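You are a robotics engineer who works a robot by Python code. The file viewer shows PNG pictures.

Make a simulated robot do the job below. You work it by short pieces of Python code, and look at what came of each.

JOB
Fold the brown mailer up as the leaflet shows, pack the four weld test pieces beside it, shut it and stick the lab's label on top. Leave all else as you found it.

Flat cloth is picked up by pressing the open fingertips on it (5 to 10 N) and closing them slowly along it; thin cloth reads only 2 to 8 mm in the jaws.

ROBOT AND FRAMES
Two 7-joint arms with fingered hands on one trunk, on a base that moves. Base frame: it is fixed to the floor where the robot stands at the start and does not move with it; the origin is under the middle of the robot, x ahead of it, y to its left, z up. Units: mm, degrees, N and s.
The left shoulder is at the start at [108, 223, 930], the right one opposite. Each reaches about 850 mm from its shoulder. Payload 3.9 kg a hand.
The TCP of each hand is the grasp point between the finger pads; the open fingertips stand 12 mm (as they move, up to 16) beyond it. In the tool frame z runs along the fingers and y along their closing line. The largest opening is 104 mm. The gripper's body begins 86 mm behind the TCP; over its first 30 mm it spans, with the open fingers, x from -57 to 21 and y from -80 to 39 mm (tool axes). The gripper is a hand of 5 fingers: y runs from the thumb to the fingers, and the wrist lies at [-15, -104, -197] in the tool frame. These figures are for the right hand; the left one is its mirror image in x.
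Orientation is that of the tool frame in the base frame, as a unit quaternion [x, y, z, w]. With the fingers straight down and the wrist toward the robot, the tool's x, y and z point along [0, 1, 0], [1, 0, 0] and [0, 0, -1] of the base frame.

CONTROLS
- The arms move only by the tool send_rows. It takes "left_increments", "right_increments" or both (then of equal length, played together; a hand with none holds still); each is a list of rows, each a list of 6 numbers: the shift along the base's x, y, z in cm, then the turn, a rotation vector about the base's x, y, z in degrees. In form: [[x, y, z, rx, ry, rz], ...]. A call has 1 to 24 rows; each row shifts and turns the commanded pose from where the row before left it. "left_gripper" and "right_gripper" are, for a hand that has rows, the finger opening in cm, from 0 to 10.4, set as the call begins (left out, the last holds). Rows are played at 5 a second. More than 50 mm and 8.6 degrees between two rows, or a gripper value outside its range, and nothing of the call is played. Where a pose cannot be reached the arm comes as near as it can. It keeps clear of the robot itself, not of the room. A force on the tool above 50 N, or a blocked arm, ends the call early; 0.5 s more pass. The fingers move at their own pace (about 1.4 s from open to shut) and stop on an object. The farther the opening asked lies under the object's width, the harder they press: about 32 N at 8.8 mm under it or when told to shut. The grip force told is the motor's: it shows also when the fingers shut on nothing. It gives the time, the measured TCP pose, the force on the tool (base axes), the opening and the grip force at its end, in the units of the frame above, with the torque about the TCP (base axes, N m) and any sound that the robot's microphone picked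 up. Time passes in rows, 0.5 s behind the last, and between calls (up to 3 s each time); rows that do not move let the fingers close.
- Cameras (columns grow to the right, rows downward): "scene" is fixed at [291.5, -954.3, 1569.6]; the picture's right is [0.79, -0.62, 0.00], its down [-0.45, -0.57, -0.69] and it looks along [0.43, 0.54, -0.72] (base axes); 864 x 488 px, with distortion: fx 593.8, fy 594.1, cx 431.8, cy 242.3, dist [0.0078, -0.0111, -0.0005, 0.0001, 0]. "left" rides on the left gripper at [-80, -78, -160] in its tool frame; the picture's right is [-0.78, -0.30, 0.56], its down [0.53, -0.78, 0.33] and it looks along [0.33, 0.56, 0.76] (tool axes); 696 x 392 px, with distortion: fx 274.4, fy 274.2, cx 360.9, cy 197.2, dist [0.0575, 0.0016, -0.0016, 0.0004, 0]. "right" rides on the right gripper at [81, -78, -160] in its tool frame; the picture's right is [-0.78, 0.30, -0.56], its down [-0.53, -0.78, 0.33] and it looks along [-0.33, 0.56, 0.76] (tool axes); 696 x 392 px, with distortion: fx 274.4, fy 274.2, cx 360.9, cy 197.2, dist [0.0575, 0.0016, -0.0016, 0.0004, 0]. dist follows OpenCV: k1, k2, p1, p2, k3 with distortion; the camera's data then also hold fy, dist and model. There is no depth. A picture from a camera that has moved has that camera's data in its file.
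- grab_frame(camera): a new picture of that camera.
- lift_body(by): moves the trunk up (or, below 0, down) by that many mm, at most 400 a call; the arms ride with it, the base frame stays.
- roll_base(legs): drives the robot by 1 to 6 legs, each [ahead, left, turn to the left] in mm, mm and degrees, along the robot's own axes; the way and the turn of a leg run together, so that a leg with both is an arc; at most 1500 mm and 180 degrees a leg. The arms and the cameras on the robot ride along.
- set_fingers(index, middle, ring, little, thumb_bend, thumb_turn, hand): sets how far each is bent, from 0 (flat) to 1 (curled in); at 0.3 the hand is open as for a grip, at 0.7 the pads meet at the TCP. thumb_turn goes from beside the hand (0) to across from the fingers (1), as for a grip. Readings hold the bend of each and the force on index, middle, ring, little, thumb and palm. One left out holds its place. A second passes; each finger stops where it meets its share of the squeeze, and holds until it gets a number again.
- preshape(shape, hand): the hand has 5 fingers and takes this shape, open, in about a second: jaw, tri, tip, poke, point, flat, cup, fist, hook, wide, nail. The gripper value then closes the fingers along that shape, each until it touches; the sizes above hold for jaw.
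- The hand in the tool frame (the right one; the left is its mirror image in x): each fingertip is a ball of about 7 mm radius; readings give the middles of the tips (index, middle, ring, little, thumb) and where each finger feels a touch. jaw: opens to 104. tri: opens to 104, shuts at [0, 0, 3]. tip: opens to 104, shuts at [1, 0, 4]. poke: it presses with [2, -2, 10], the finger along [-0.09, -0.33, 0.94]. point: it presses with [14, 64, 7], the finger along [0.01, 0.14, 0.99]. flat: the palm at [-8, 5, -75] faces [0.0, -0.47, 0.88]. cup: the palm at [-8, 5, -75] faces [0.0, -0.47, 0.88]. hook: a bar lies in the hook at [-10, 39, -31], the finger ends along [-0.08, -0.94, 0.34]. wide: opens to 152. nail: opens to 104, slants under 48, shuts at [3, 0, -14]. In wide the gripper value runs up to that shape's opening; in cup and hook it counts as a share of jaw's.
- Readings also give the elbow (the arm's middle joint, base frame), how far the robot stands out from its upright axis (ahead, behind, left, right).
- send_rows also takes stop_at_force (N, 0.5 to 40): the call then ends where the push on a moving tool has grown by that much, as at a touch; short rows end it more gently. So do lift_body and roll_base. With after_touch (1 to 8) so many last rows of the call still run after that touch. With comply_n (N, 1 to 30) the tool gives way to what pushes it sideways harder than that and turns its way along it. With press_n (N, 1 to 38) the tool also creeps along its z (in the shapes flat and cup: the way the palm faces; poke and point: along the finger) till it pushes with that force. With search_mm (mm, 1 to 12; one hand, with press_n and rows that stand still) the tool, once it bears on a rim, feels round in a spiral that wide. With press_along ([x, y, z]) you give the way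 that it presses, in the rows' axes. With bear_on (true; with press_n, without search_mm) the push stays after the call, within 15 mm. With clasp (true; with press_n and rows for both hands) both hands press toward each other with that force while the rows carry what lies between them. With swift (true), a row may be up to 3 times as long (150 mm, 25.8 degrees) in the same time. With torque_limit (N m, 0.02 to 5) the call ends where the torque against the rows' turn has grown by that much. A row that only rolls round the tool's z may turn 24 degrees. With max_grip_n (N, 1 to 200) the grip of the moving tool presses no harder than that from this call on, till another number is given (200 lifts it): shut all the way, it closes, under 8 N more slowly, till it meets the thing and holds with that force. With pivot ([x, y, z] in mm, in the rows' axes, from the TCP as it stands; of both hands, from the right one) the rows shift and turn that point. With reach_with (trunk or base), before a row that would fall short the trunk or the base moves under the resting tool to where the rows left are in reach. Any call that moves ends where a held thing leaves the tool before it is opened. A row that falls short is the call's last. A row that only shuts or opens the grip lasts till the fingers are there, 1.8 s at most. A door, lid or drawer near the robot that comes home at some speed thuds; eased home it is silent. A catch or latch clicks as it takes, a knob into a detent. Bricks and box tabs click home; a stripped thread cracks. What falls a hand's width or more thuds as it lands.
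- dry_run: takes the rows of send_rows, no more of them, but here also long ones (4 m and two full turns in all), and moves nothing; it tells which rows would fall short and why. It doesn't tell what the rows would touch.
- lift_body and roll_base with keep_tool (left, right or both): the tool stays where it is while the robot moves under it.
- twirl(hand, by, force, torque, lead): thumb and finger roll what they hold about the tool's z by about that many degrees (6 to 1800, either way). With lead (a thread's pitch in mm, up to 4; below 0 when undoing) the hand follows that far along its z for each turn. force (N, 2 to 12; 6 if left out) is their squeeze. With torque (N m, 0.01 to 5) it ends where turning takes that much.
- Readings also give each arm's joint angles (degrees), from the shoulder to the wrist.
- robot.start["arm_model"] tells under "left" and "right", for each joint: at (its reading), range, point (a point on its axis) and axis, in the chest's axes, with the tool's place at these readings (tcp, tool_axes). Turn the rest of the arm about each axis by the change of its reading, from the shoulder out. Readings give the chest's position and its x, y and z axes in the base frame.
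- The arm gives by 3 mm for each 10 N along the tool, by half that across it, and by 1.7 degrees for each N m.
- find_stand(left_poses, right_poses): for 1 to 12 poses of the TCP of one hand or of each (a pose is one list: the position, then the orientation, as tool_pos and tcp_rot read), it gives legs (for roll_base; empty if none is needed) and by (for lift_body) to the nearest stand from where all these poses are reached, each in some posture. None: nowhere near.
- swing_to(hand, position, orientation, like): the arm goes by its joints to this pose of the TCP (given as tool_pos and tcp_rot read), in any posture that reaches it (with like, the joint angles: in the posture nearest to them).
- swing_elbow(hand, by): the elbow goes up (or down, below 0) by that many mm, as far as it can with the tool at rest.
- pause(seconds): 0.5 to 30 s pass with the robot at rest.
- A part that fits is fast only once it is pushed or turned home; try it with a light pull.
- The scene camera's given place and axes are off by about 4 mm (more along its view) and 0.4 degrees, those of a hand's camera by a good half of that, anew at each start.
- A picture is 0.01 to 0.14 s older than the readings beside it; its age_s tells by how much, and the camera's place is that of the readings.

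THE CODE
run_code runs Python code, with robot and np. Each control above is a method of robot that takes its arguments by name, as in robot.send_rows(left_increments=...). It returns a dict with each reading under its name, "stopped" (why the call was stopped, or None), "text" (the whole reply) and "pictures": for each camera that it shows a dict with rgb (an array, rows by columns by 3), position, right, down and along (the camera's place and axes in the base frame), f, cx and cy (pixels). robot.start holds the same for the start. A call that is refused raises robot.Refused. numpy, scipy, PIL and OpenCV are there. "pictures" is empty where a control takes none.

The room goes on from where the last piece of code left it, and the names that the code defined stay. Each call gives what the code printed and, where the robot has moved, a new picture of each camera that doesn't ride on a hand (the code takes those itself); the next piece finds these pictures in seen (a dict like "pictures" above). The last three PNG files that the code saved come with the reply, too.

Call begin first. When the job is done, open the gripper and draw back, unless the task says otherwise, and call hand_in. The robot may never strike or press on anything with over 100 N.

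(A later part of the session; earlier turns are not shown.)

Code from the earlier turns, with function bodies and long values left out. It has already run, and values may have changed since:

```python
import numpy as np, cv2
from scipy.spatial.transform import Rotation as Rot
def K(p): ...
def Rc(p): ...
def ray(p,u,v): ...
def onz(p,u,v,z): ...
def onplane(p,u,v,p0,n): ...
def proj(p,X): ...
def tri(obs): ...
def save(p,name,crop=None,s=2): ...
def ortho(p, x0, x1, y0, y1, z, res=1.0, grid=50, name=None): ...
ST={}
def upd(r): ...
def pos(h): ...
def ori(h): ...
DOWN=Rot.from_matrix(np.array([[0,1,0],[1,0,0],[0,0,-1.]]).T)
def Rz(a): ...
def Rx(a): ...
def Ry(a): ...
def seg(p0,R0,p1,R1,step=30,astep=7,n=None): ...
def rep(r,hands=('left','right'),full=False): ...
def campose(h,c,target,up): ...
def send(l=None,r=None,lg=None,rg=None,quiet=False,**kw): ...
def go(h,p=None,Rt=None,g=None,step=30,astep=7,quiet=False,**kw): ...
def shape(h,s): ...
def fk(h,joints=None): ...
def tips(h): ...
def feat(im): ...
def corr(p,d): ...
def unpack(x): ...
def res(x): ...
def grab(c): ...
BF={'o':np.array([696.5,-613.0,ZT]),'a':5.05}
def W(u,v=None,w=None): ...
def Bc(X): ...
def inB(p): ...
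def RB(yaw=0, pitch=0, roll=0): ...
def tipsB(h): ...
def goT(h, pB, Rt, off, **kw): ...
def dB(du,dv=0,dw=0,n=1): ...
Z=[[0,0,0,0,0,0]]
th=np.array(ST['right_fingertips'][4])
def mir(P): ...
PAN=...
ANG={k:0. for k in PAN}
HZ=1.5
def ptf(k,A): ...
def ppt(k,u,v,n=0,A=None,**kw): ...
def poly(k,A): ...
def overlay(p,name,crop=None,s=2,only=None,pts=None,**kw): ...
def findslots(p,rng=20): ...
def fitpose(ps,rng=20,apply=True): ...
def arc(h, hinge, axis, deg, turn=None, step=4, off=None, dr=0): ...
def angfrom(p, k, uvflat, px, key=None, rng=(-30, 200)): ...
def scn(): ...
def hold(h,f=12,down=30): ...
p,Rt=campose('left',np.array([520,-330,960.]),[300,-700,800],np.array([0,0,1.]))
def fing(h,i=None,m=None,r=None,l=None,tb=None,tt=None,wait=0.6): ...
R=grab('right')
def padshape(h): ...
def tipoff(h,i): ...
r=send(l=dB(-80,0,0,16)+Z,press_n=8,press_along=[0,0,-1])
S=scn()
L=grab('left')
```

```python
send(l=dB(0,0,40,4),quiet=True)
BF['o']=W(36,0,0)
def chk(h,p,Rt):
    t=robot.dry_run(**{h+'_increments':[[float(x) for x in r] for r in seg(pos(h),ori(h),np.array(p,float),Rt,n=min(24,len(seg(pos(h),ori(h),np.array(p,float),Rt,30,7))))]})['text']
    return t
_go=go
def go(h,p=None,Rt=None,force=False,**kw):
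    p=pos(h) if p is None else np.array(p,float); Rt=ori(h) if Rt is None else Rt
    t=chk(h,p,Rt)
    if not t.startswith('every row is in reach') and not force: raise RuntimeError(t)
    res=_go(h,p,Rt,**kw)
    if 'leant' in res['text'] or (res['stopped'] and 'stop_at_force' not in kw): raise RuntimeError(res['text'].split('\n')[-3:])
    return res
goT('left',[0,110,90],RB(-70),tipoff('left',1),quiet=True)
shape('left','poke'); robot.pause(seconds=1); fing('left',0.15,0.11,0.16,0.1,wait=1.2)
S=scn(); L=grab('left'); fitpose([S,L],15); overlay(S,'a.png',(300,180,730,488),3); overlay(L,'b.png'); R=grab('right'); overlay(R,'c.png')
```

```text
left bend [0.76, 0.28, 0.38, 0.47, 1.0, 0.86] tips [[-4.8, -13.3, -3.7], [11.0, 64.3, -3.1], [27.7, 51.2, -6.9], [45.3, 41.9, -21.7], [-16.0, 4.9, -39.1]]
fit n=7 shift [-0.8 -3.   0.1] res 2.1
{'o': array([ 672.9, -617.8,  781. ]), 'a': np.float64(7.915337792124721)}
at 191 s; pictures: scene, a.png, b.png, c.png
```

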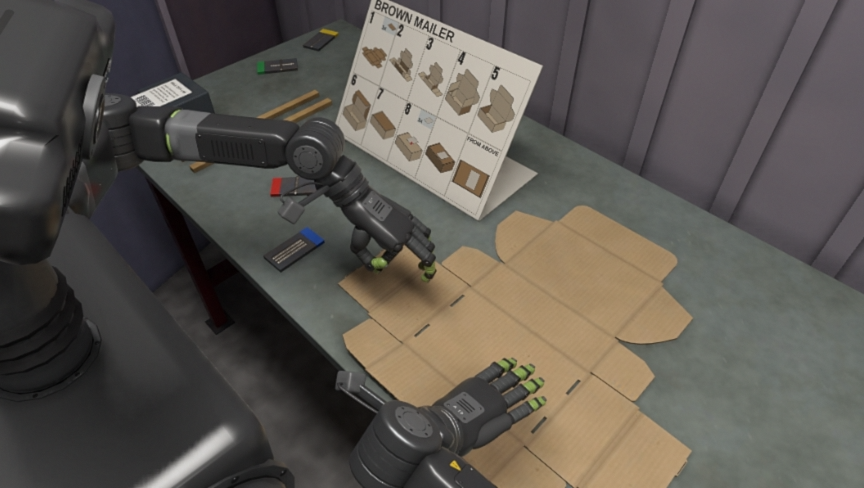

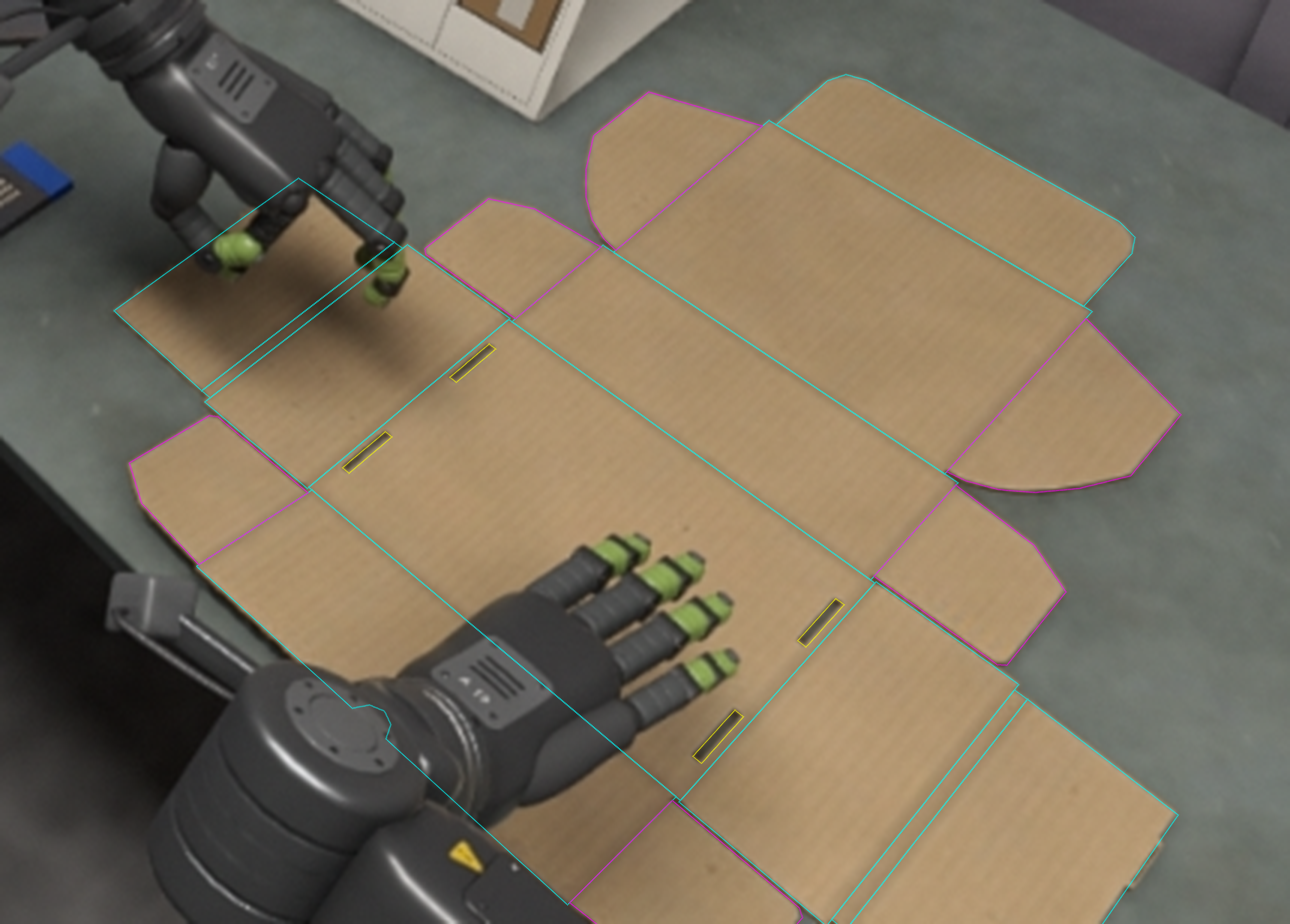

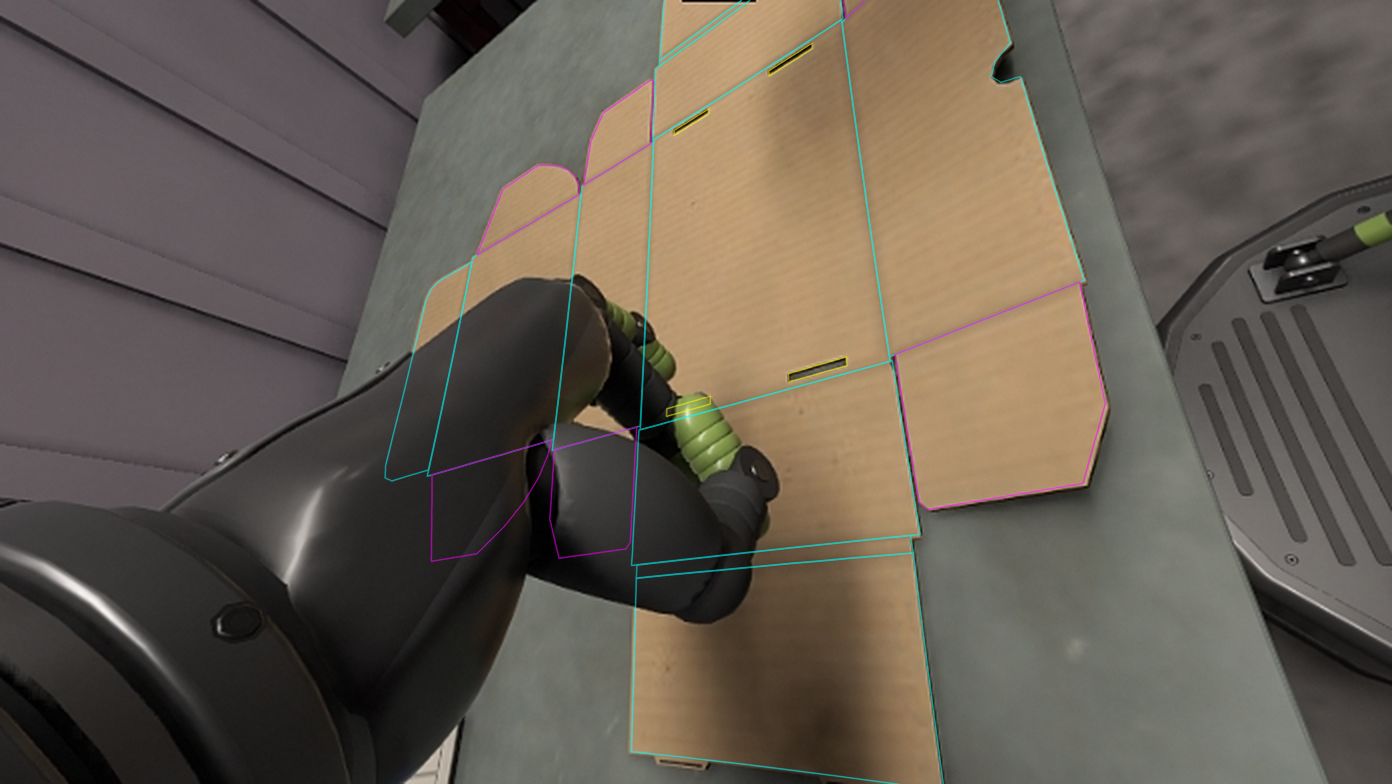

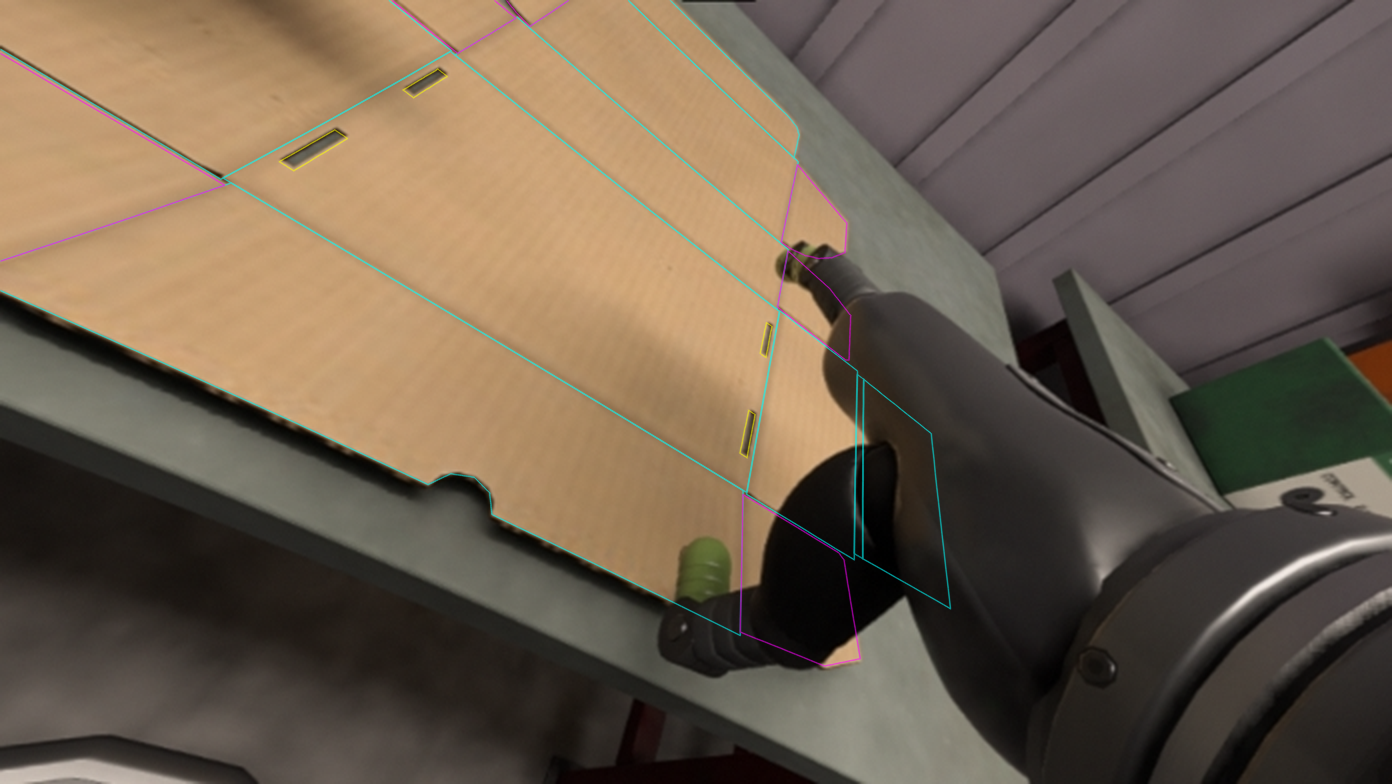

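```python
fing('left',tb=0.3,wait=1.0); shape('left','jaw'); upd(robot.pause(seconds=1)); print(ST['left_fingertips'])
go('left',W(108,50,35),RB(-90),g=8.0); print(tipsB('left'))
hold('left',14)
print(fk('right'))
for pitch in(0,15):
  for yaw in (0,20,35):
    Rt=RB(yaw,pitch); print(pitch,yaw,chk('right',W(-178,-70,12)-Rt.apply(th),Rt).split('\n')[0])
```

```text
left bend [0.51, 0.11, 0.16, 0.11, 0.26, 1.0] tips [[-5.9, 23.8, 8.3], [10.7, 91.0, -6.9], [29.3, 79.5, -7.8], [51.2, 70.4, -30.8], [5.2, -59.6, 0.6]]
[[-6.3, 58.1, 3.7], [11.1, 59.7, 4.0], [26.8, 60.6, 0.0], [42.7, 56.4, -18.7], [0.6, -58.5, 0.7]]
t=198 stopped=None
  left pos [ 773.1 -554.   815.3] F [-0.5 -0.2  0.1] gap 79.5 gf 0.0 ff [0.1, 0.0, 0.0, 0.1, 0.0, 0.0]
  TEXT: left joints allow a turn about the tool's z of: [20.0, -170.0] | stops so far: 1
[[102.1   2.4  29.9]
 [119.3   2.6  30. ]
 [134.9   2.3  34.9]
 [149.6   0.2  48.4]
 [108.   97.1  31.5]]
t=203 stopped=None
  left pos [ 773.6 -556.8  793.8] F [-0.2  1.9 14. ] gap 80.0 gf 6.8 ff [0.5, 8.0, 0.1, 0.0, 5.8, 0.1]
  TEXT: left joints allow a turn about the tool's z of: [20.0, -170.0] | stops so far: 1
[[102.6   1.2   9.2]
 [119.5   0.    9.9]
 [135.2  -0.4  14.3]
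 [149.8  -2.3  27.9]
 [107.3  95.8  10.3]]
[[  249.2  -781.   1157.4]
 [  257.3  -850.   1157.5]
 [  316.5  -909.3  1106.1]
 [  463.1 -1031.8   977.7]
 [  455.9  -933.3   981. ]
 [  410.5  -735.7  1015.6]
 [  450.6  -730.7   978.4]
 [  545.7  -703.4   840.4]]
0 0 every row is in reach
0 20 every row is in reach
0 35 every row is in reach
15 0 every row is in reach
15 20 every row is in reach
15 35 every row is in reach
at 203 s; pictures: scene
```

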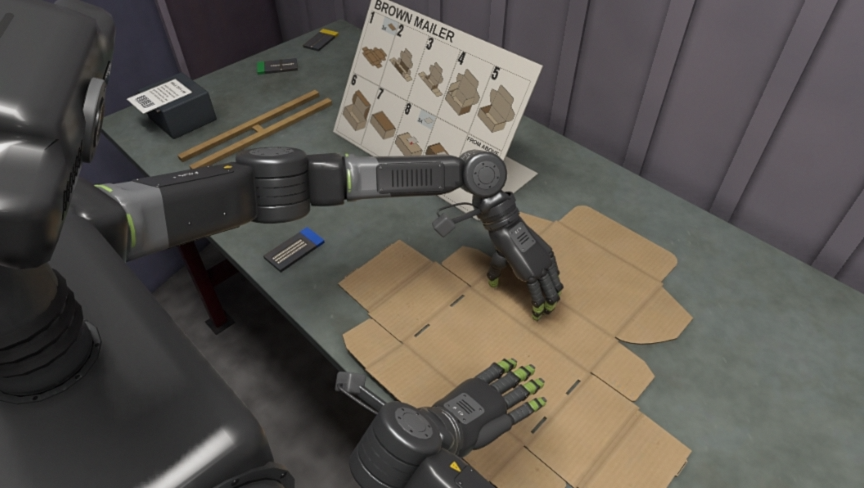

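```python
S=scn(); L=grab('left'); fitpose([S,L],8)
th=tipoff('right',4)
goT('right',[-182,-55,50],RB(0,5),th,quiet=True)
goT('right',[-176,-55,10],RB(0,5),th,quiet=True,step=10); print(tipsB('right'))
r=send(r=dB(28,0,0,8)+Z,stop_at_force=3); print(tipsB('right')[4])
R=grab('right'); overlay(R,'a.png')
```

```text
fit n=6 shift [ 0.   0.8 -0.1] res 0.4
{'o': array([ 672.8, -617. ,  781. ]), 'a': np.float64(7.843826941837281)}
[[ -55.8  -44.1   29.9]
 [ -44.8  -65.3   26.2]
 [ -53.4  -88.4   29.3]
 [ -75.5 -108.2   41.7]
 [-178.4  -53.9   10.7]]
t=208 stopped=None
  right pos [ 561.7 -687.   778.9] F [ 0.7 -0.2  0. ] gap 110.2 gf 0.4 ff [0.0, 0.1, 0.0, 0.0, 0.5, 0.1]
  TEXT: right joints allow a turn about the tool's z of: [30.0, -80.0] | stops so far: 1
[-149.1  -53.1   10.5]
at 208 s; pictures: scene, a.png
```

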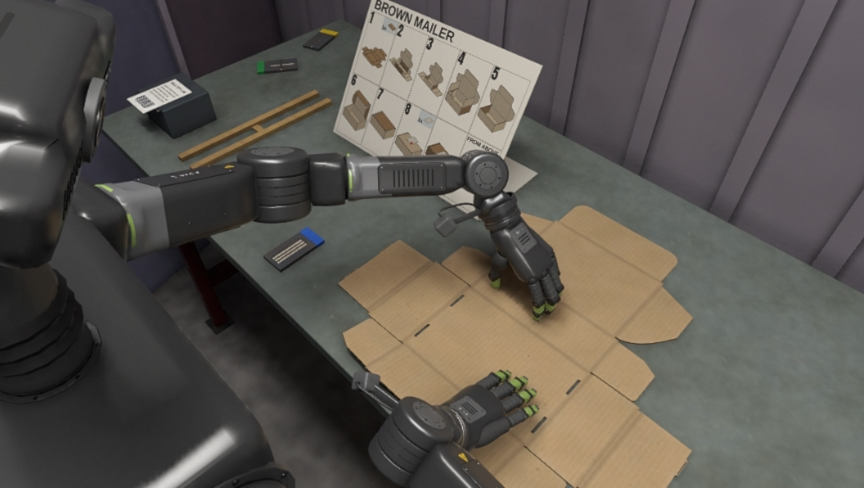

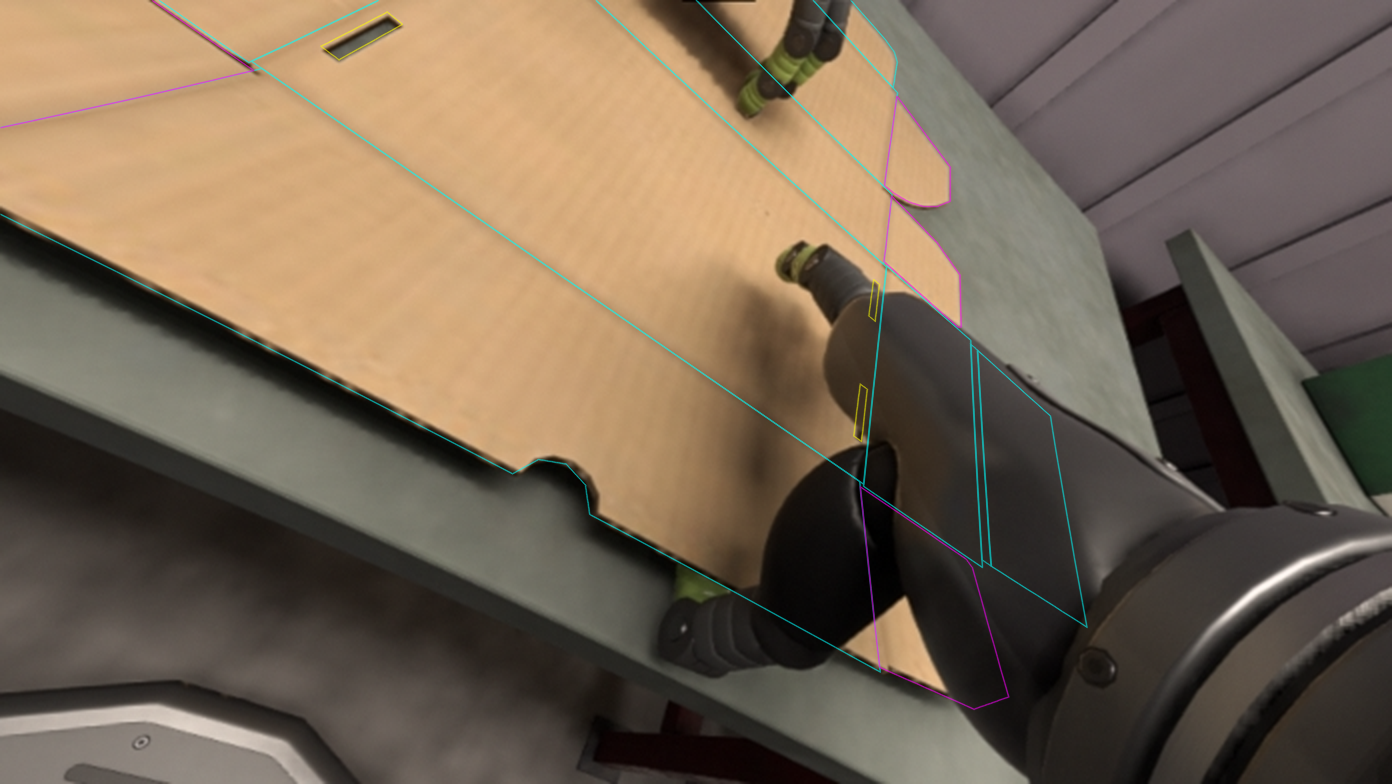

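```python
def pathrows(h,pts,Rs,off):
    rows=[]; lp=pos(h); lR=ori(h)
    for q,Rt in zip(pts,Rs):
        p=W(q)-Rt.apply(off); rows+=seg(lp,lR,p,Rt,30,7); lp,lR=p,Rt
    return rows
def follow(h,pts,Rs,off,hold_end=2,quiet=False,dry=True,**kw):
    if isinstance(Rs,Rot) and Rs.single: Rs=[Rs]*len(pts)
    rows=pathrows(h,pts,Rs,off)+Z*hold_end
    if dry and len(rows)<=24:
        t=robot.dry_run(**{h+'_increments':[[float(x) for x in r] for r in rows]})['text']
        if not t.startswith('every row is in reach'): raise RuntimeError(t)
    for i in range(0,len(rows),24):
        r=send(**{h[0]:rows[i:i+24]},quiet=True,**kw)
        if r['stopped'] or 'leant' in r['text'] or 'out of reach' in r['text']: rep(r); return r
    if not quiet: rep(r); print('  point at',Bc(pos(h)+ori(h).apply(off)))
    return r
def liftpt(phi,F,r,v=-55):
    q=ppt('F',-79-r,v,-8.5,F=F); H=np.array([79,0,HZ]); return H+Ry(phi).apply(q-H)
pts=[liftpt(ph,min(22,15+ph),np.interp(ph,[0,15,40],[67,65,60])) for ph in np.arange(2,31,2)]
print(np.array(pts)[[0,-1]])
r=follow('right',pts,RB(0,5),th)
R=grab('right'); save(R,'a.png'); L=grab('left'); save(L,'b.png')
```

```text
[[-144.8  -55.    20.7]
 [-102.7  -55.   124.1]]
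t=211 stopped=None
  left pos [ 774.9 -557.7  794.3] F [ 0.6 -1.  13.6] gap 78.0 gf 0.0 ff [0.3, 7.5, 0.0, 0.0, 6.4, 0.0]
  right pos [ 607.8 -683.3  892. ] F [-1.9  0.6 -0.7] gap 111.3 gf 1.5 ff [0.0, 0.0, 0.1, 0.1, 2.0, 0.1]
  TEXT: right joints allow a turn about the tool's z of: [20.0, -260.0] | stops so far: 1
  point at [-103.1  -55.6  123.4]
at 211 s; pictures: scene, a.png, b.png
```

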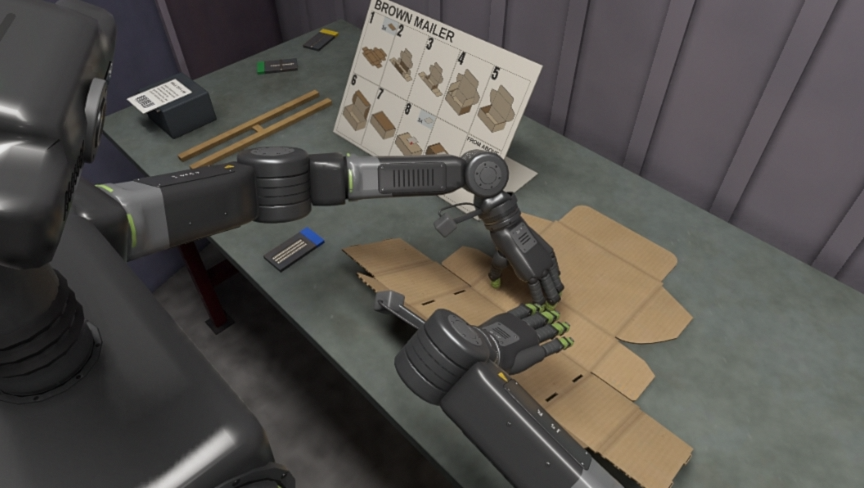

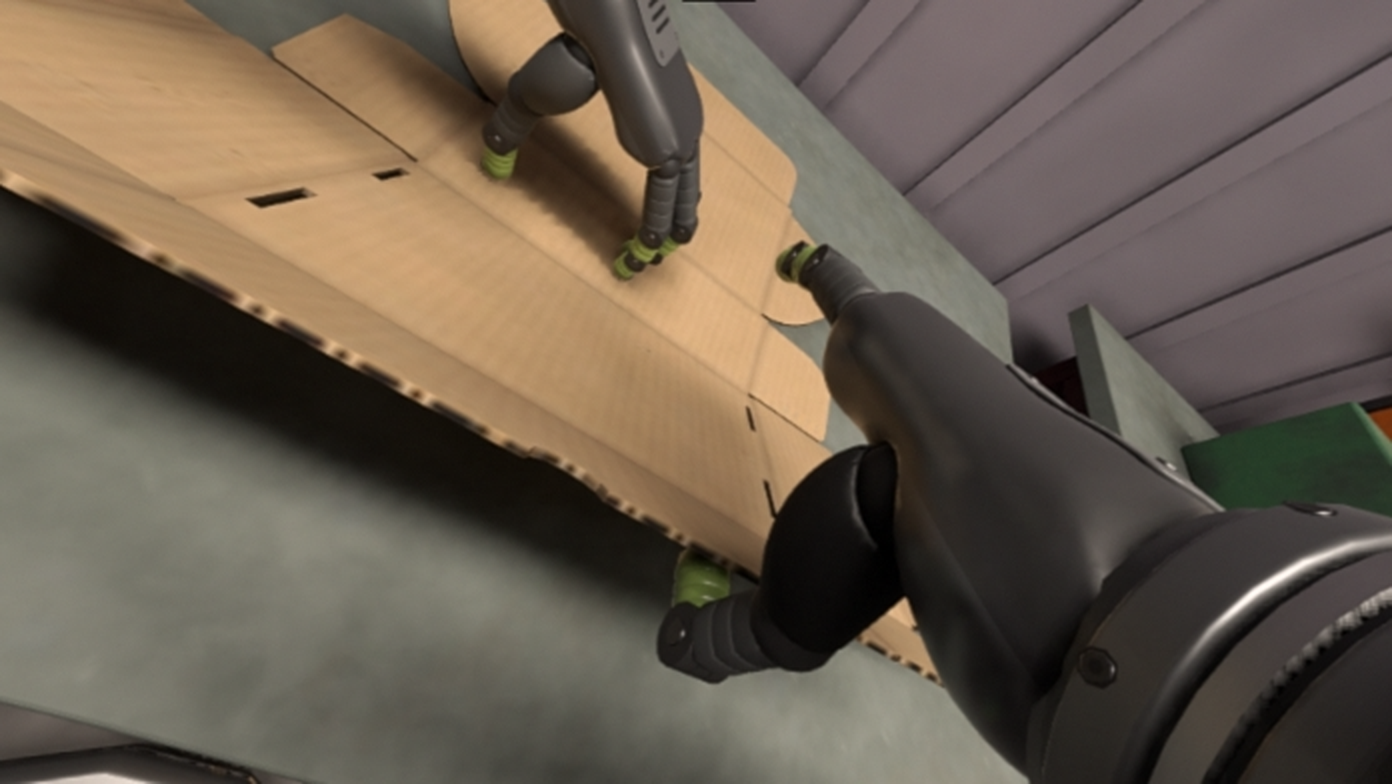

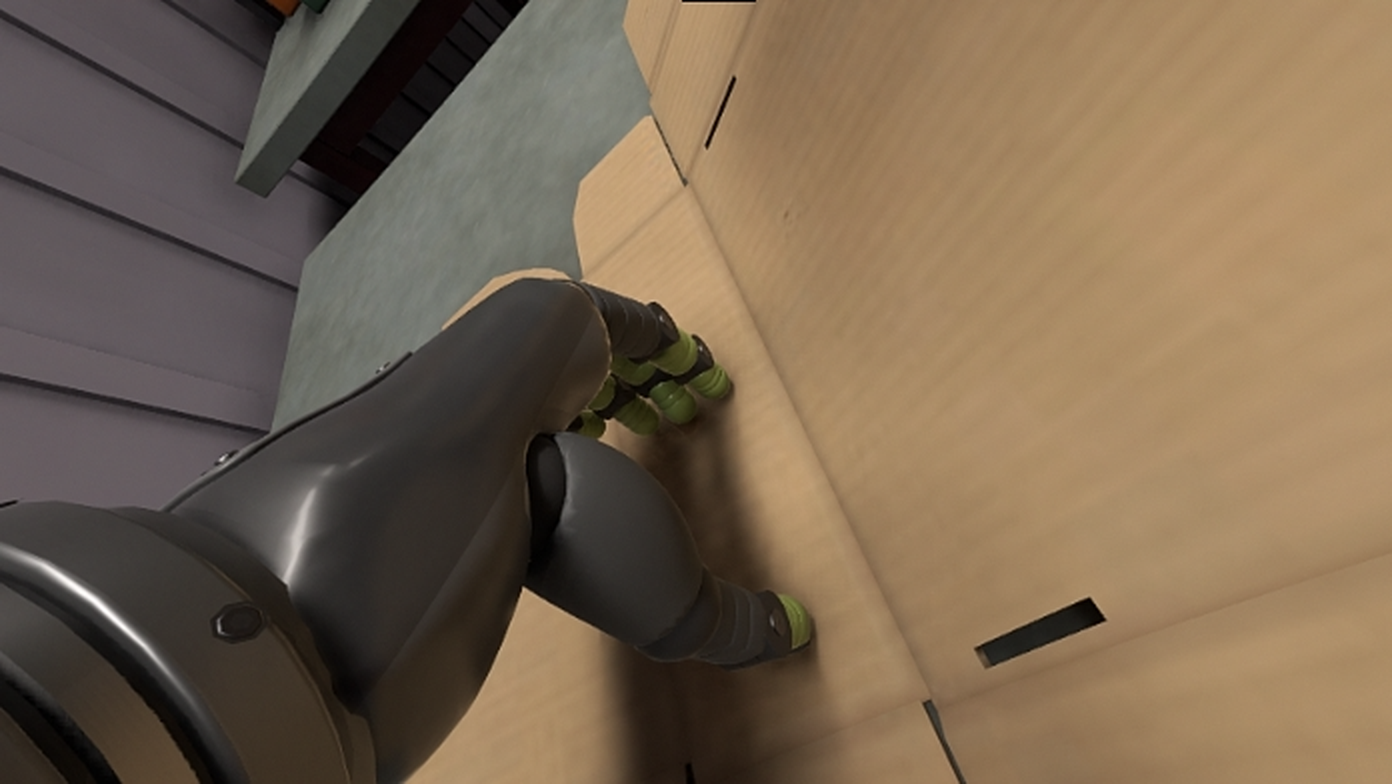

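```python
pts=[liftpt(ph,22,np.interp(ph,[0,15,40],[67,65,60])) for ph in np.arange(33,58,3)]
r=follow('right',pts,RB(0,5),th)
R=grab('right'); save(R,'a.png')
pts=[liftpt(ph,np.interp(ph,[30,57],[12,22]),60) for ph in np.arange(54,23,-3)]
r=follow('right',pts,RB(0,5),th)
R=grab('right'); save(R,'b.png'); L=grab('left'); save(L,'c.png')
```

```text
t=213 stopped=None
  left pos [ 775.2 -557.7  794.3] F [-0.1 -1.5 15.6] gap 78.0 gf 0.9 ff [0.2, 7.8, 0.0, 0.0, 6.5, 0.0]
  right pos [ 681.1 -672.4  960.3] F [-1.5 -0.1 -0.7] gap 111.2 gf 0.9 ff [0.0, 0.0, 0.0, 0.0, 1.3, 0.1]
  TEXT: right joints allow a turn about the tool's z of: [100.0, -230.0] | stops so far: 1
  point at [-28.8 -54.9 192. ]
t=216 stopped=None
  left pos [ 774.8 -557.7  794.2] F [-0.2 -0.9 13.4] gap 78.0 gf 0.4 ff [0.2, 7.6, 0.0, 0.0, 6.4, 0.0]
  right pos [ 592.5 -684.6  863. ] F [ 0.4 -0.4 -0.9] gap 110.2 gf 0.4 ff [0.1, 0.0, 0.0, 0.0, 0.1, 0.0]
  TEXT: right joints allow a turn about the tool's z of: [20.0, -260.0] | stops so far: 1
  point at [-118.4  -54.8   94.5]
at 216 s; pictures: scene, a.png, b.png, c.png
```

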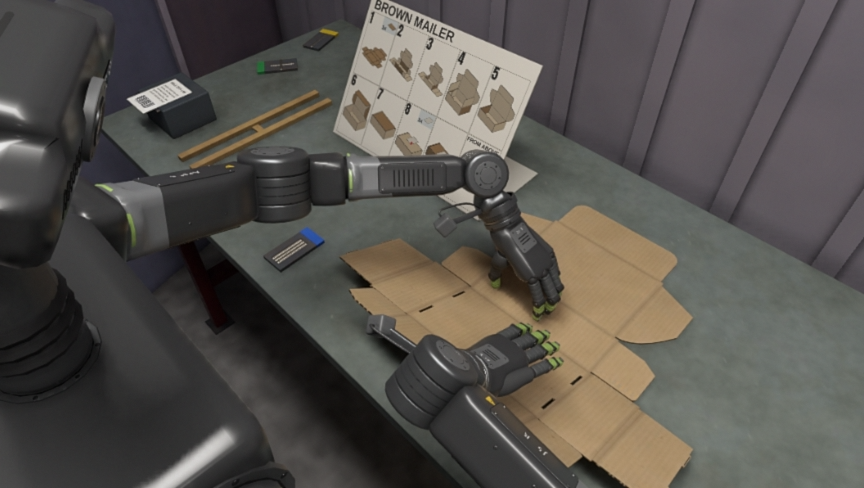

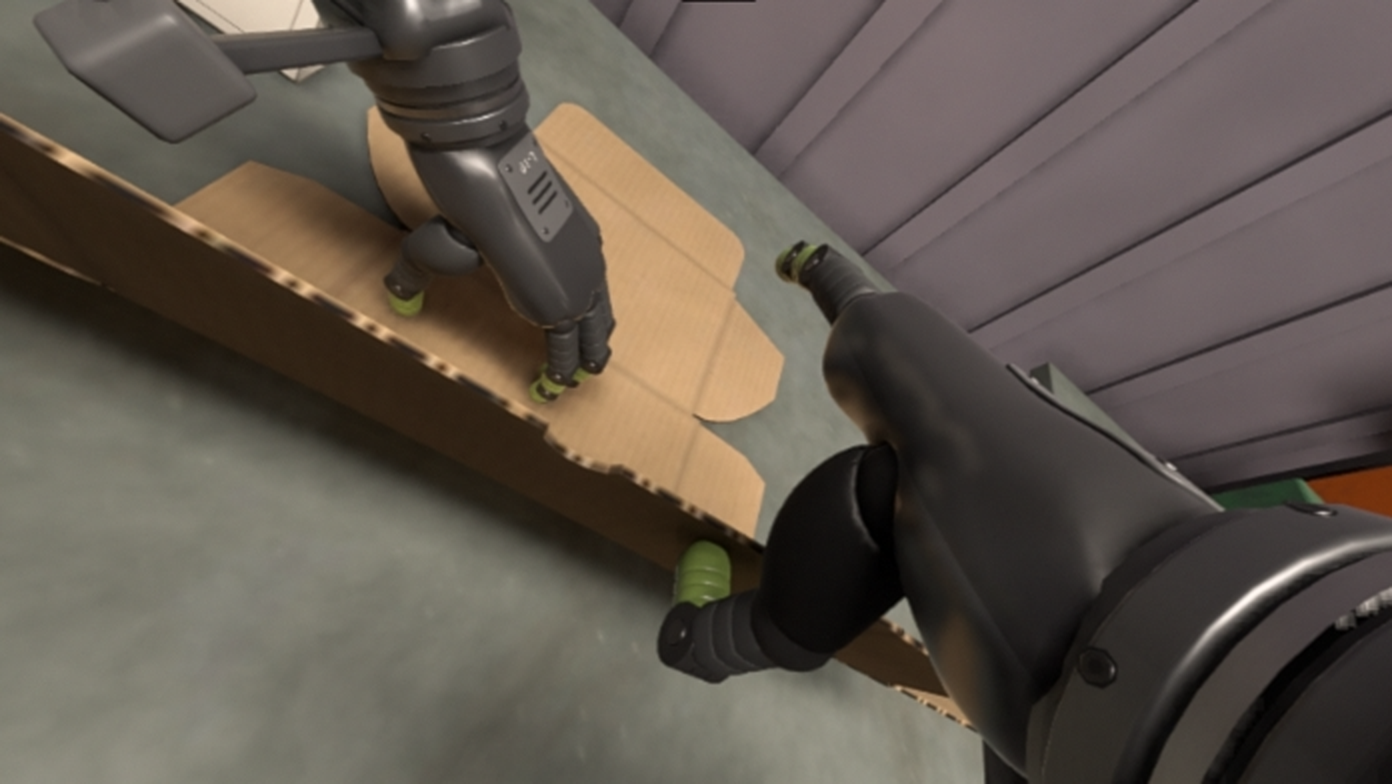

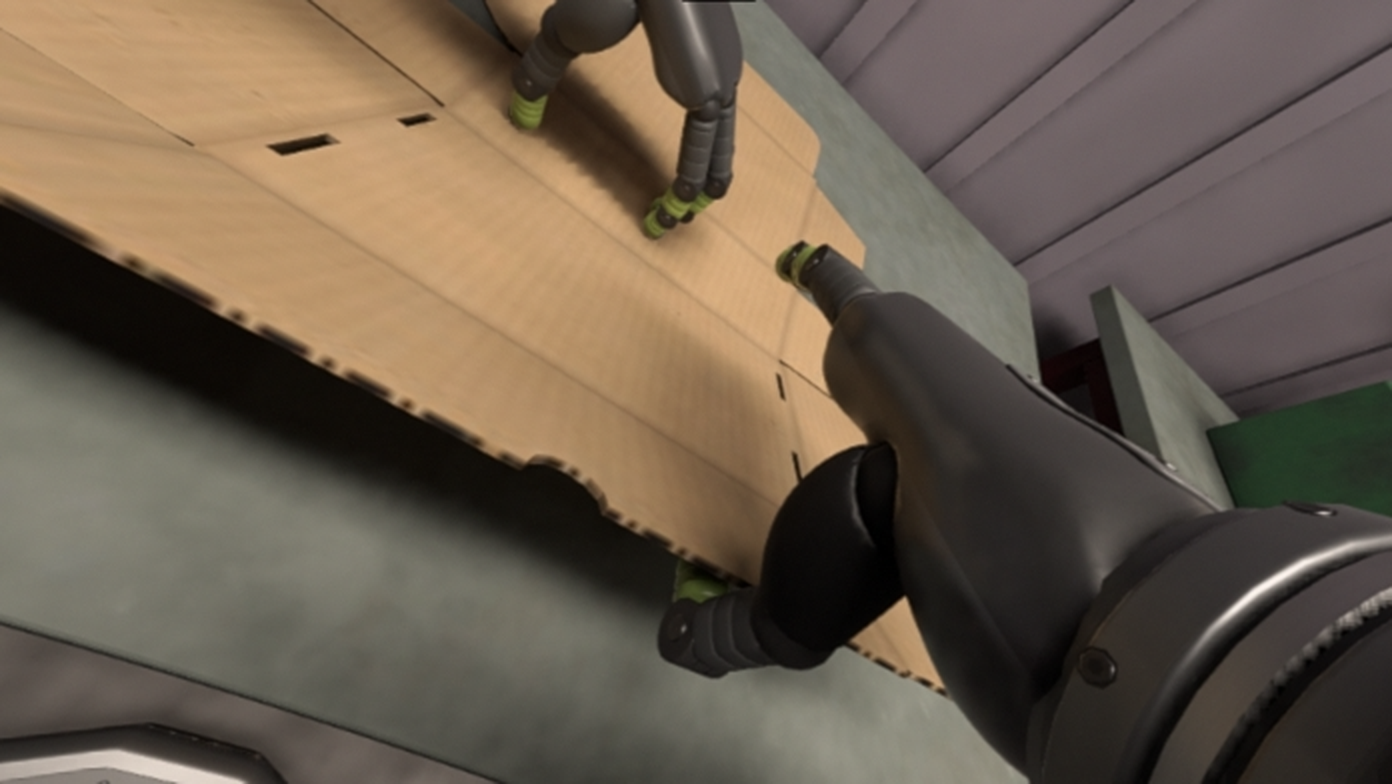

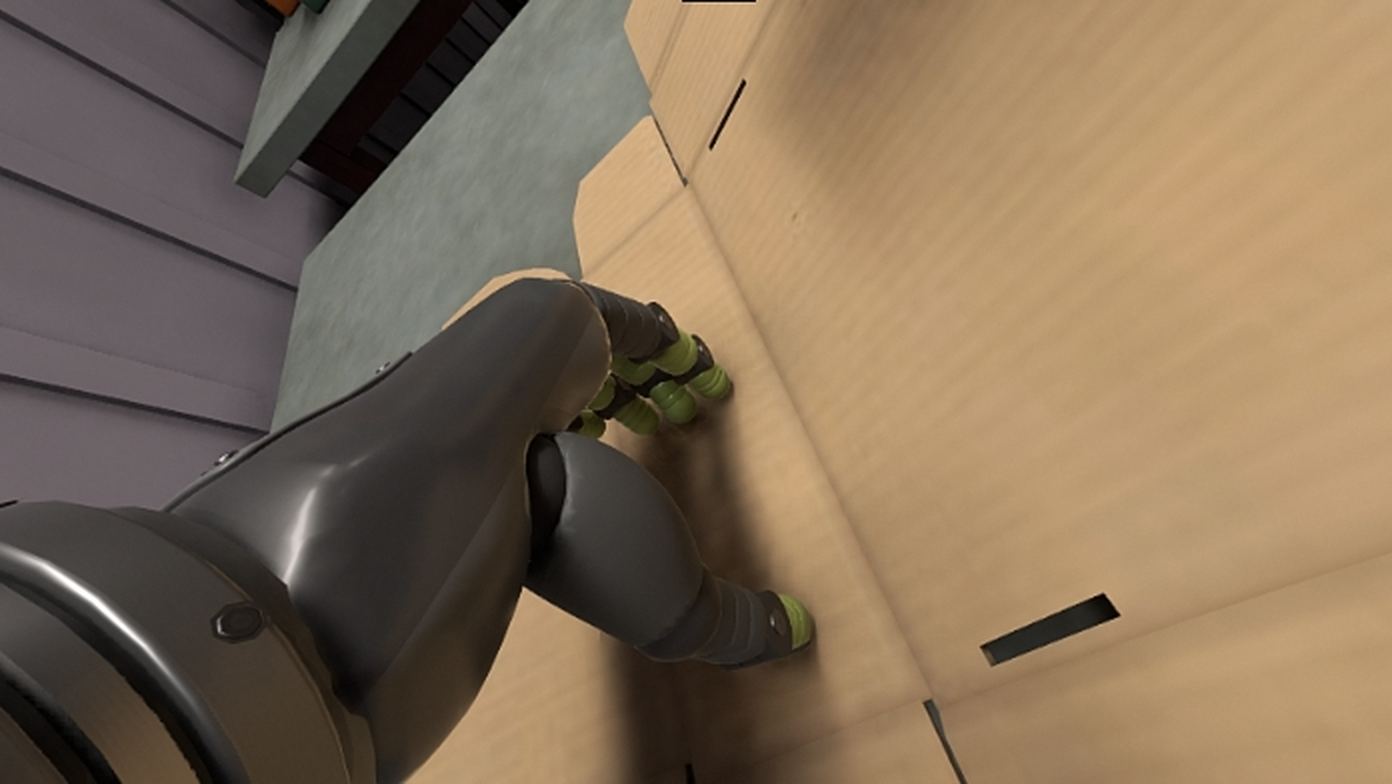

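```python
send(r=dB(-35,0,-5,4),quiet=True)
go('right',W(-120,-260,190),RB(30,5))
def spheres(h,p=None,Rt=None,tp=None,skip_tips=False):
    sg=1 if h=='right' else -1
    tp=np.array(ST[h+'_fingertips'] if tp is None else tp,float)*[sg,1,1]
    Sx=[]
    for i,x in enumerate([12,-8,-27,-44]):
        mcp=np.array([x,22-(6 if i==3 else 0),-75-(8 if i==3 else 0.)]); t=tp[i]; d=t-mcp; Ld=np.linalg.norm(d); l1,l2=(47,40) if i<3 else (40,35)
        a=np.clip((l1*l1-l2*l2+Ld*Ld)/(2*Ld),-l1,l1); hh=np.sqrt(max(l1*l1-a*a,0)); e=d/Ld; nn=np.array([0,e[2],-e[1]]); pip=mcp+a*e+hh*nn
        Sx+=[(mcp,14,'mcp'),((mcp+pip)/2,10,'prox'),(pip,10,'pip'),((pip+t)/2,9,'mid')]+([] if skip_tips else [(t,7,'tip')])
    t=tp[4]; b=np.array([4,-45,-95.]); ip=np.array([t[0],min(t[1]-4,-52),-24.]) if t[2]>-25 else np.array([t[0]+10,-28,-35.])
    Sx+=[(b,19,'tb'),((b+ip)/2+[0,-3,0],14,'tm'),(ip,10,'tip_ip')]+([] if skip_tips else [(t,7,'ttip')])
    Sx+=[(np.array(c,float),r,n) for c,r,n in[((2,-12,-100),22,'palm'),((-35,-12,-100),22,'palm'),((-15,-45,-122),28,'palm2'),((-15,-72,-153),38,'flange'),((-15,-104,-197),52,'wrist'),((80,-78,-165),28,'cam'),((40,-80,-170),14,'brk')]]
    p=pos(h) if p is None else p; Rt=ori(h) if Rt is None else Rt
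    return Rt.apply(np.array([s[0] for s in Sx])*[sg,1,1])+p,np.array([s[1] for s in Sx],float),[s[2] for s in Sx]
def pdist(Q,k,A):
    r,t=ptf(k,A); q=r.inv().apply(Q-t); c=np.array(PAN[k][2],'f4')
    d=np.array([max(0,-cv2.pointPolygonTest(c,(float(a),float(b)),True)) for a,b in q[:,:2]]); return np.hypot(d,q[:,2]-HZ+.75)
def clear(h,p=None,Rt=None,tp=None,skip_tips=False,ignore=(),n=3,**kw):
    A=dict(ANG,**kw); X,rad,nm=spheres(h,p,Rt,tp,skip_tips); Q=Bc(X); out=[]
    for k in PAN:
        if k in ignore: continue
        d=pdist(Q,k,A)-rad; i=np.argmin(d); out.append((round(float(d[i]),0),k,nm[i]))
    if 'table' not in ignore: d=Q[:,2]-rad; i=np.argmin(d); out.append((round(float(d[i]),0),'table',nm[i]))
    return sorted(out)[:n]
def hh(pl=None,Rl=None,pr=None,Rr=None,tl=None,tr=None):
    a,ra,na=spheres('left',pl,Rl,tl); b,rb,nb=spheres('right',pr,Rr,tr); D=np.linalg.norm(a[:,None]-b[None],axis=2)-ra[:,None]-rb[None]; i,j=np.unravel_index(D.argmin(),D.shape); return round(float(D.min())),na[i],nb[j]
def RB3(yaw=0,pitch=0,roll=0): return Rz(BF['a']+yaw)*Ry(-pitch)*Rx(roll)*DOWN
for u,v,yaw,roll in[(-30,55,-90,0),(-45,55,-90,0),(-45,55,-90,-15),(-45,55,-90,15),(-45,55,-80,15),(-45,55,-90,25)]:
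    Rt=RB(yaw,0,roll); p=W(u,v,13)
    print(u,v,yaw,roll,clear('left',p,Rt,ignore=('floor','table'),B=118,lid=10),Bc(Rt.apply(ST['left_fingertips'])+p)[:,2])
```

```text
Traceback (most recent call last):
  File "code36", line 3, in <module>
    go('right',W(-120,-260,190),RB(30,5))
    ~~^^^^^^^^^^^^^^^^^^^^^^^^^^^^^^^^^^^
  File "code31", line 11, in go
    if not t.startswith('every row is in reach') and not force: raise RuntimeError(t)
                                                                ^^^^^^^^^^^^^^^^^^^^^
RuntimeError: right hand would fall short: row 1, 2, 3, 4, 5, 6, 7, 8 (row 1: joint 4 at its end (1 is at the shoulder); short by 4.0 mm and 0.0 degrees; another posture of the arm reaches the last pose; with reach_with the robot looks for a place from which the rows are in reach)
right fingertips at the last pose, as now bent (base frame): [[657.0, -826.0, 1002.0], [678.0, -836.0, 998.0], [686.0, -859.0, 1002.0], [680.0, -889.0, 1013.0], [566.0, -910.0, 982.0]]
at 217 s; pictures: scene
```

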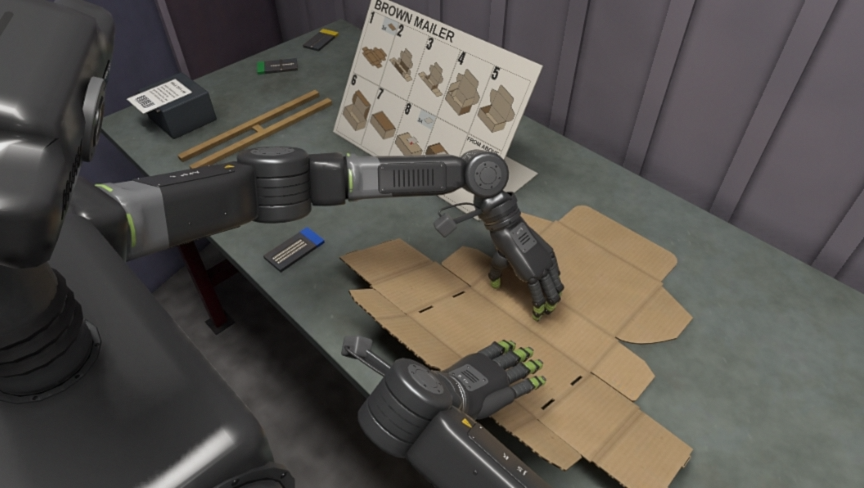

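```python
def spheres(h,p=None,Rt=None,tp=None,skip_tips=False):
    sg=1 if h=='right' else -1
    tp=np.array(ST[h+'_fingertips'] if tp is None else tp,float)*[sg,1,1]
    Sx=[]
    for i,x in enumerate([12,-8,-27,-44]):
        mcp=np.array([x,22-(6 if i==3 else 0),-75-(8 if i==3 else 0.)]); t=tp[i]; d=t-mcp; Ld=np.linalg.norm(d); l1,l2=(47,40) if i<3 else (40,35)
        a=np.clip((l1*l1-l2*l2+Ld*Ld)/(2*Ld),-l1,l1); hh=np.sqrt(max(l1*l1-a*a,0)); e=d/Ld; nn=np.array([0,e[2],-e[1]]); pip=mcp+a*e+hh*nn
        Sx+=[(mcp,14,'mcp'),((mcp+pip)/2,10,'prox'),(pip,10,'pip'),((pip+t)/2,9,'mid')]+([] if skip_tips else [(t,7,'tip')])
    t=tp[4]; b=np.array([4,-45,-95.]); ip=np.array([t[0],min(t[1]-4,-52),-24.]) if t[2]>-25 else np.array([t[0]+10,-28,-35.])
    Sx+=[(b,19,'tb'),((b+ip)/2+[0,-3,0],14,'tm'),(ip,10,'tip_ip')]+([] if skip_tips else [(t,7,'ttip')])
    Sx+=[(np.array(c,float),r,n) for c,r,n in[((2,-12,-100),22,'palm'),((-35,-12,-100),22,'palm'),((-15,-45,-122),28,'palm2'),((-15,-72,-153),38,'flange'),((-15,-104,-197),52,'wrist'),((80,-78,-165),28,'cam'),((40,-80,-170),14,'brk')]]
    p=pos(h) if p is None else p; Rt=ori(h) if Rt is None else Rt
    return Rt.apply(np.array([s[0] for s in Sx])*[sg,1,1])+p,np.array([s[1] for s in Sx],float),[s[2] for s in Sx]
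def pdist(Q,k,A):
    r,t=ptf(k,A); q=r.inv().apply(Q-t); c=np.array(PAN[k][2],'f4')
    d=np.array([max(0,-cv2.pointPolygonTest(c,(float(a),float(b)),True)) for a,b in q[:,:2]]); return np.hypot(d,q[:,2]-HZ+.75)
def clear(h,p=None,Rt=None,tp=None,skip_tips=False,ignore=(),n=3,**kw):
    A=dict(ANG,**kw); X,rad,nm=spheres(h,p,Rt,tp,skip_tips); Q=Bc(X); out=[]
    for k in PAN:
        if k in ignore: continue
        d=pdist(Q,k,A)-rad; i=np.argmin(d); out.append((round(float(d[i])),k,nm[i]))
    if 'table' not in ignore: d=Q[:,2]-rad; i=np.argmin(d); out.append((round(float(d[i])),'table',nm[i]))
    return sorted(out)[:n]
def hh(pl=None,Rl=None,pr=None,Rr=None,tl=None,tr=None):
    a,ra,na=spheres('left',pl,Rl,tl); b,rb,nb=spheres('right',pr,Rr,tr); D=np.linalg.norm(a[:,None]-b[None],axis=2)-ra[:,None]-rb[None]; i,j=np.unravel_index(D.argmin(),D.shape); return round(float(D.min())),na[i],nb[j]
def wristd(h,p,Rt):
    sg=1 if h=='right' else -1
    return round(float(np.linalg.norm(p+Rt.apply([-15*sg,-104,-197])-fk(h)[1])))
print(wristd('right',pos('right'),ori('right')),ST['right_joint angles'],wristd('left',pos('left'),ori('left')),ST['left_joint angles'],fk('right')[1],fk('left')[1])
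for u,v,yaw,roll in[(-30,55,-90,0),(-45,55,-90,0),(-45,55,-90,-15),(-45,55,-90,15),(-45,55,-80,15),(-45,55,-90,25)]:
    Rt=RB(yaw,0,roll); p=W(u,v,13)
    print(u,v,yaw,roll,clear('left',p,Rt,ignore=('floor','table'),B=118,lid=10),Bc(Rt.apply(ST['left_fingertips'])+p)[:,2])
for q,yaw,pitch in[((-130,-60,170),10,-15),((-130,-60,170),30,-10),((-40,-200,190),50,0)]:
    Rt=RB(yaw,pitch); p=W(q)-Rt.apply(th); print(wristd('right',p,Rt),chk('right',p,Rt)[:200])
```

```text
252 [52.7, 38.0, -80.3, 141.0, 14.0, -103.5, 84.6] 595 [68.9, 11.2, -71.6, 47.9, 96.8, -64.1, -64.0] [ 257.8 -851.3 1160. ] [ 205.7 -408.3 1159.6]
-30 55 -90 0 [(-26, 'wL', 'flange'), (-21, 'lid', 'palm2'), (14, 'flap', 'flange')] [ 8.9  9.9 14.  27.6 10.2]
-45 55 -90 0 [(-37, 'wL', 'flange'), (-23, 'lid', 'flange'), (4, 'flap', 'flange')] [ 8.9  9.9 14.  27.6 10.2]
-45 55 -90 -15 [(-27, 'lid', 'palm2'), (-15, 'wL', 'palm2'), (6, 'flap', 'cam')] [10.7  7.2  7.  16.3 10.4]
-45 55 -90 15 [(-6, 'wL', 'flange'), (-3, 'lid', 'flange'), (2, 'flap', 'flange')] [ 7.4 12.9 20.9 37.9 10.2]
-45 55 -80 15 [(0, 'flap', 'wrist'), (4, 'lid', 'flange'), (4, 'wL', 'flange')] [ 7.4 12.9 20.9 37.9 10.2]
-45 55 -90 25 [(17, 'oL', 'ttip'), (18, 'flap', 'wrist'), (19, 'wL', 'flange')] [ 6.6 14.8 25.3 43.8 10.3]
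306 every row is in reach
right fingertips at the last pose, as now bent (base frame): [[667.0, -648.0, 927.0], [681.0, -665.0, 919.0], [682.0, -689.0, 926.0], [671.0, -714.0, 944.0], [553.0, -695.0, 950.
295 every row is in reach
right fingertips at the last pose, as now bent (base frame): [[645.0, -611.0, 937.0], [665.0, -622.0, 930.0], [673.0, -644.0, 937.0], [670.0, -672.0, 953.0], [553.0, -695.0, 950.
378 every row is in reach
right fingertips at the last pose, as now bent (base frame): [[719.0, -710.0, 979.0], [742.0, -713.0, 974.0], [758.0, -732.0, 978.0], [763.0, -761.0, 991.0], [661.0, -821.0, 970.
at 217 s; pictures: scene
```

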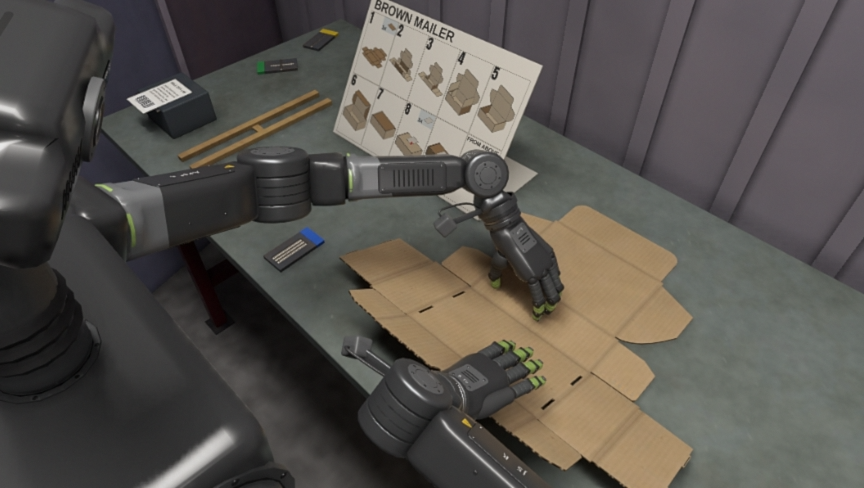

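```python
goT('right',[-160,-60,150],RB(10,-10),th,quiet=True)
goT('right',[-120,-80,200],RB(20,-12),th,quiet=True)
goT('right',[-40,-240,200],RB(55,0),th,quiet=True)
send(l=dB(0,0,75,6),quiet=True)
def level(h,yaw,roll,i=0,j=4):
    tp=np.array(ST[h+'_fingertips']); ps=np.arange(-15,15,.25); d=[abs(RB(yaw,q,roll).apply(tp[i]-tp[j])[2]) for q in ps]; return RB(yaw,ps[int(np.argmin(d))],roll)
Rl=level('left',-87,28)
print(clear('left',W(-40,50,12),Rl,ignore=('floor',),B=118,lid=10,n=5))
S=scn(); save(S,'a.png',(300,180,730,488),3)
```

```text
[(0, 'table', 'ttip'), (19, 'oL', 'ttip'), (25, 'flap', 'wrist'), (28, 'F', 'mid'), (28, 'lid', 'flange')]
at 222 s; pictures: scene, a.png
```

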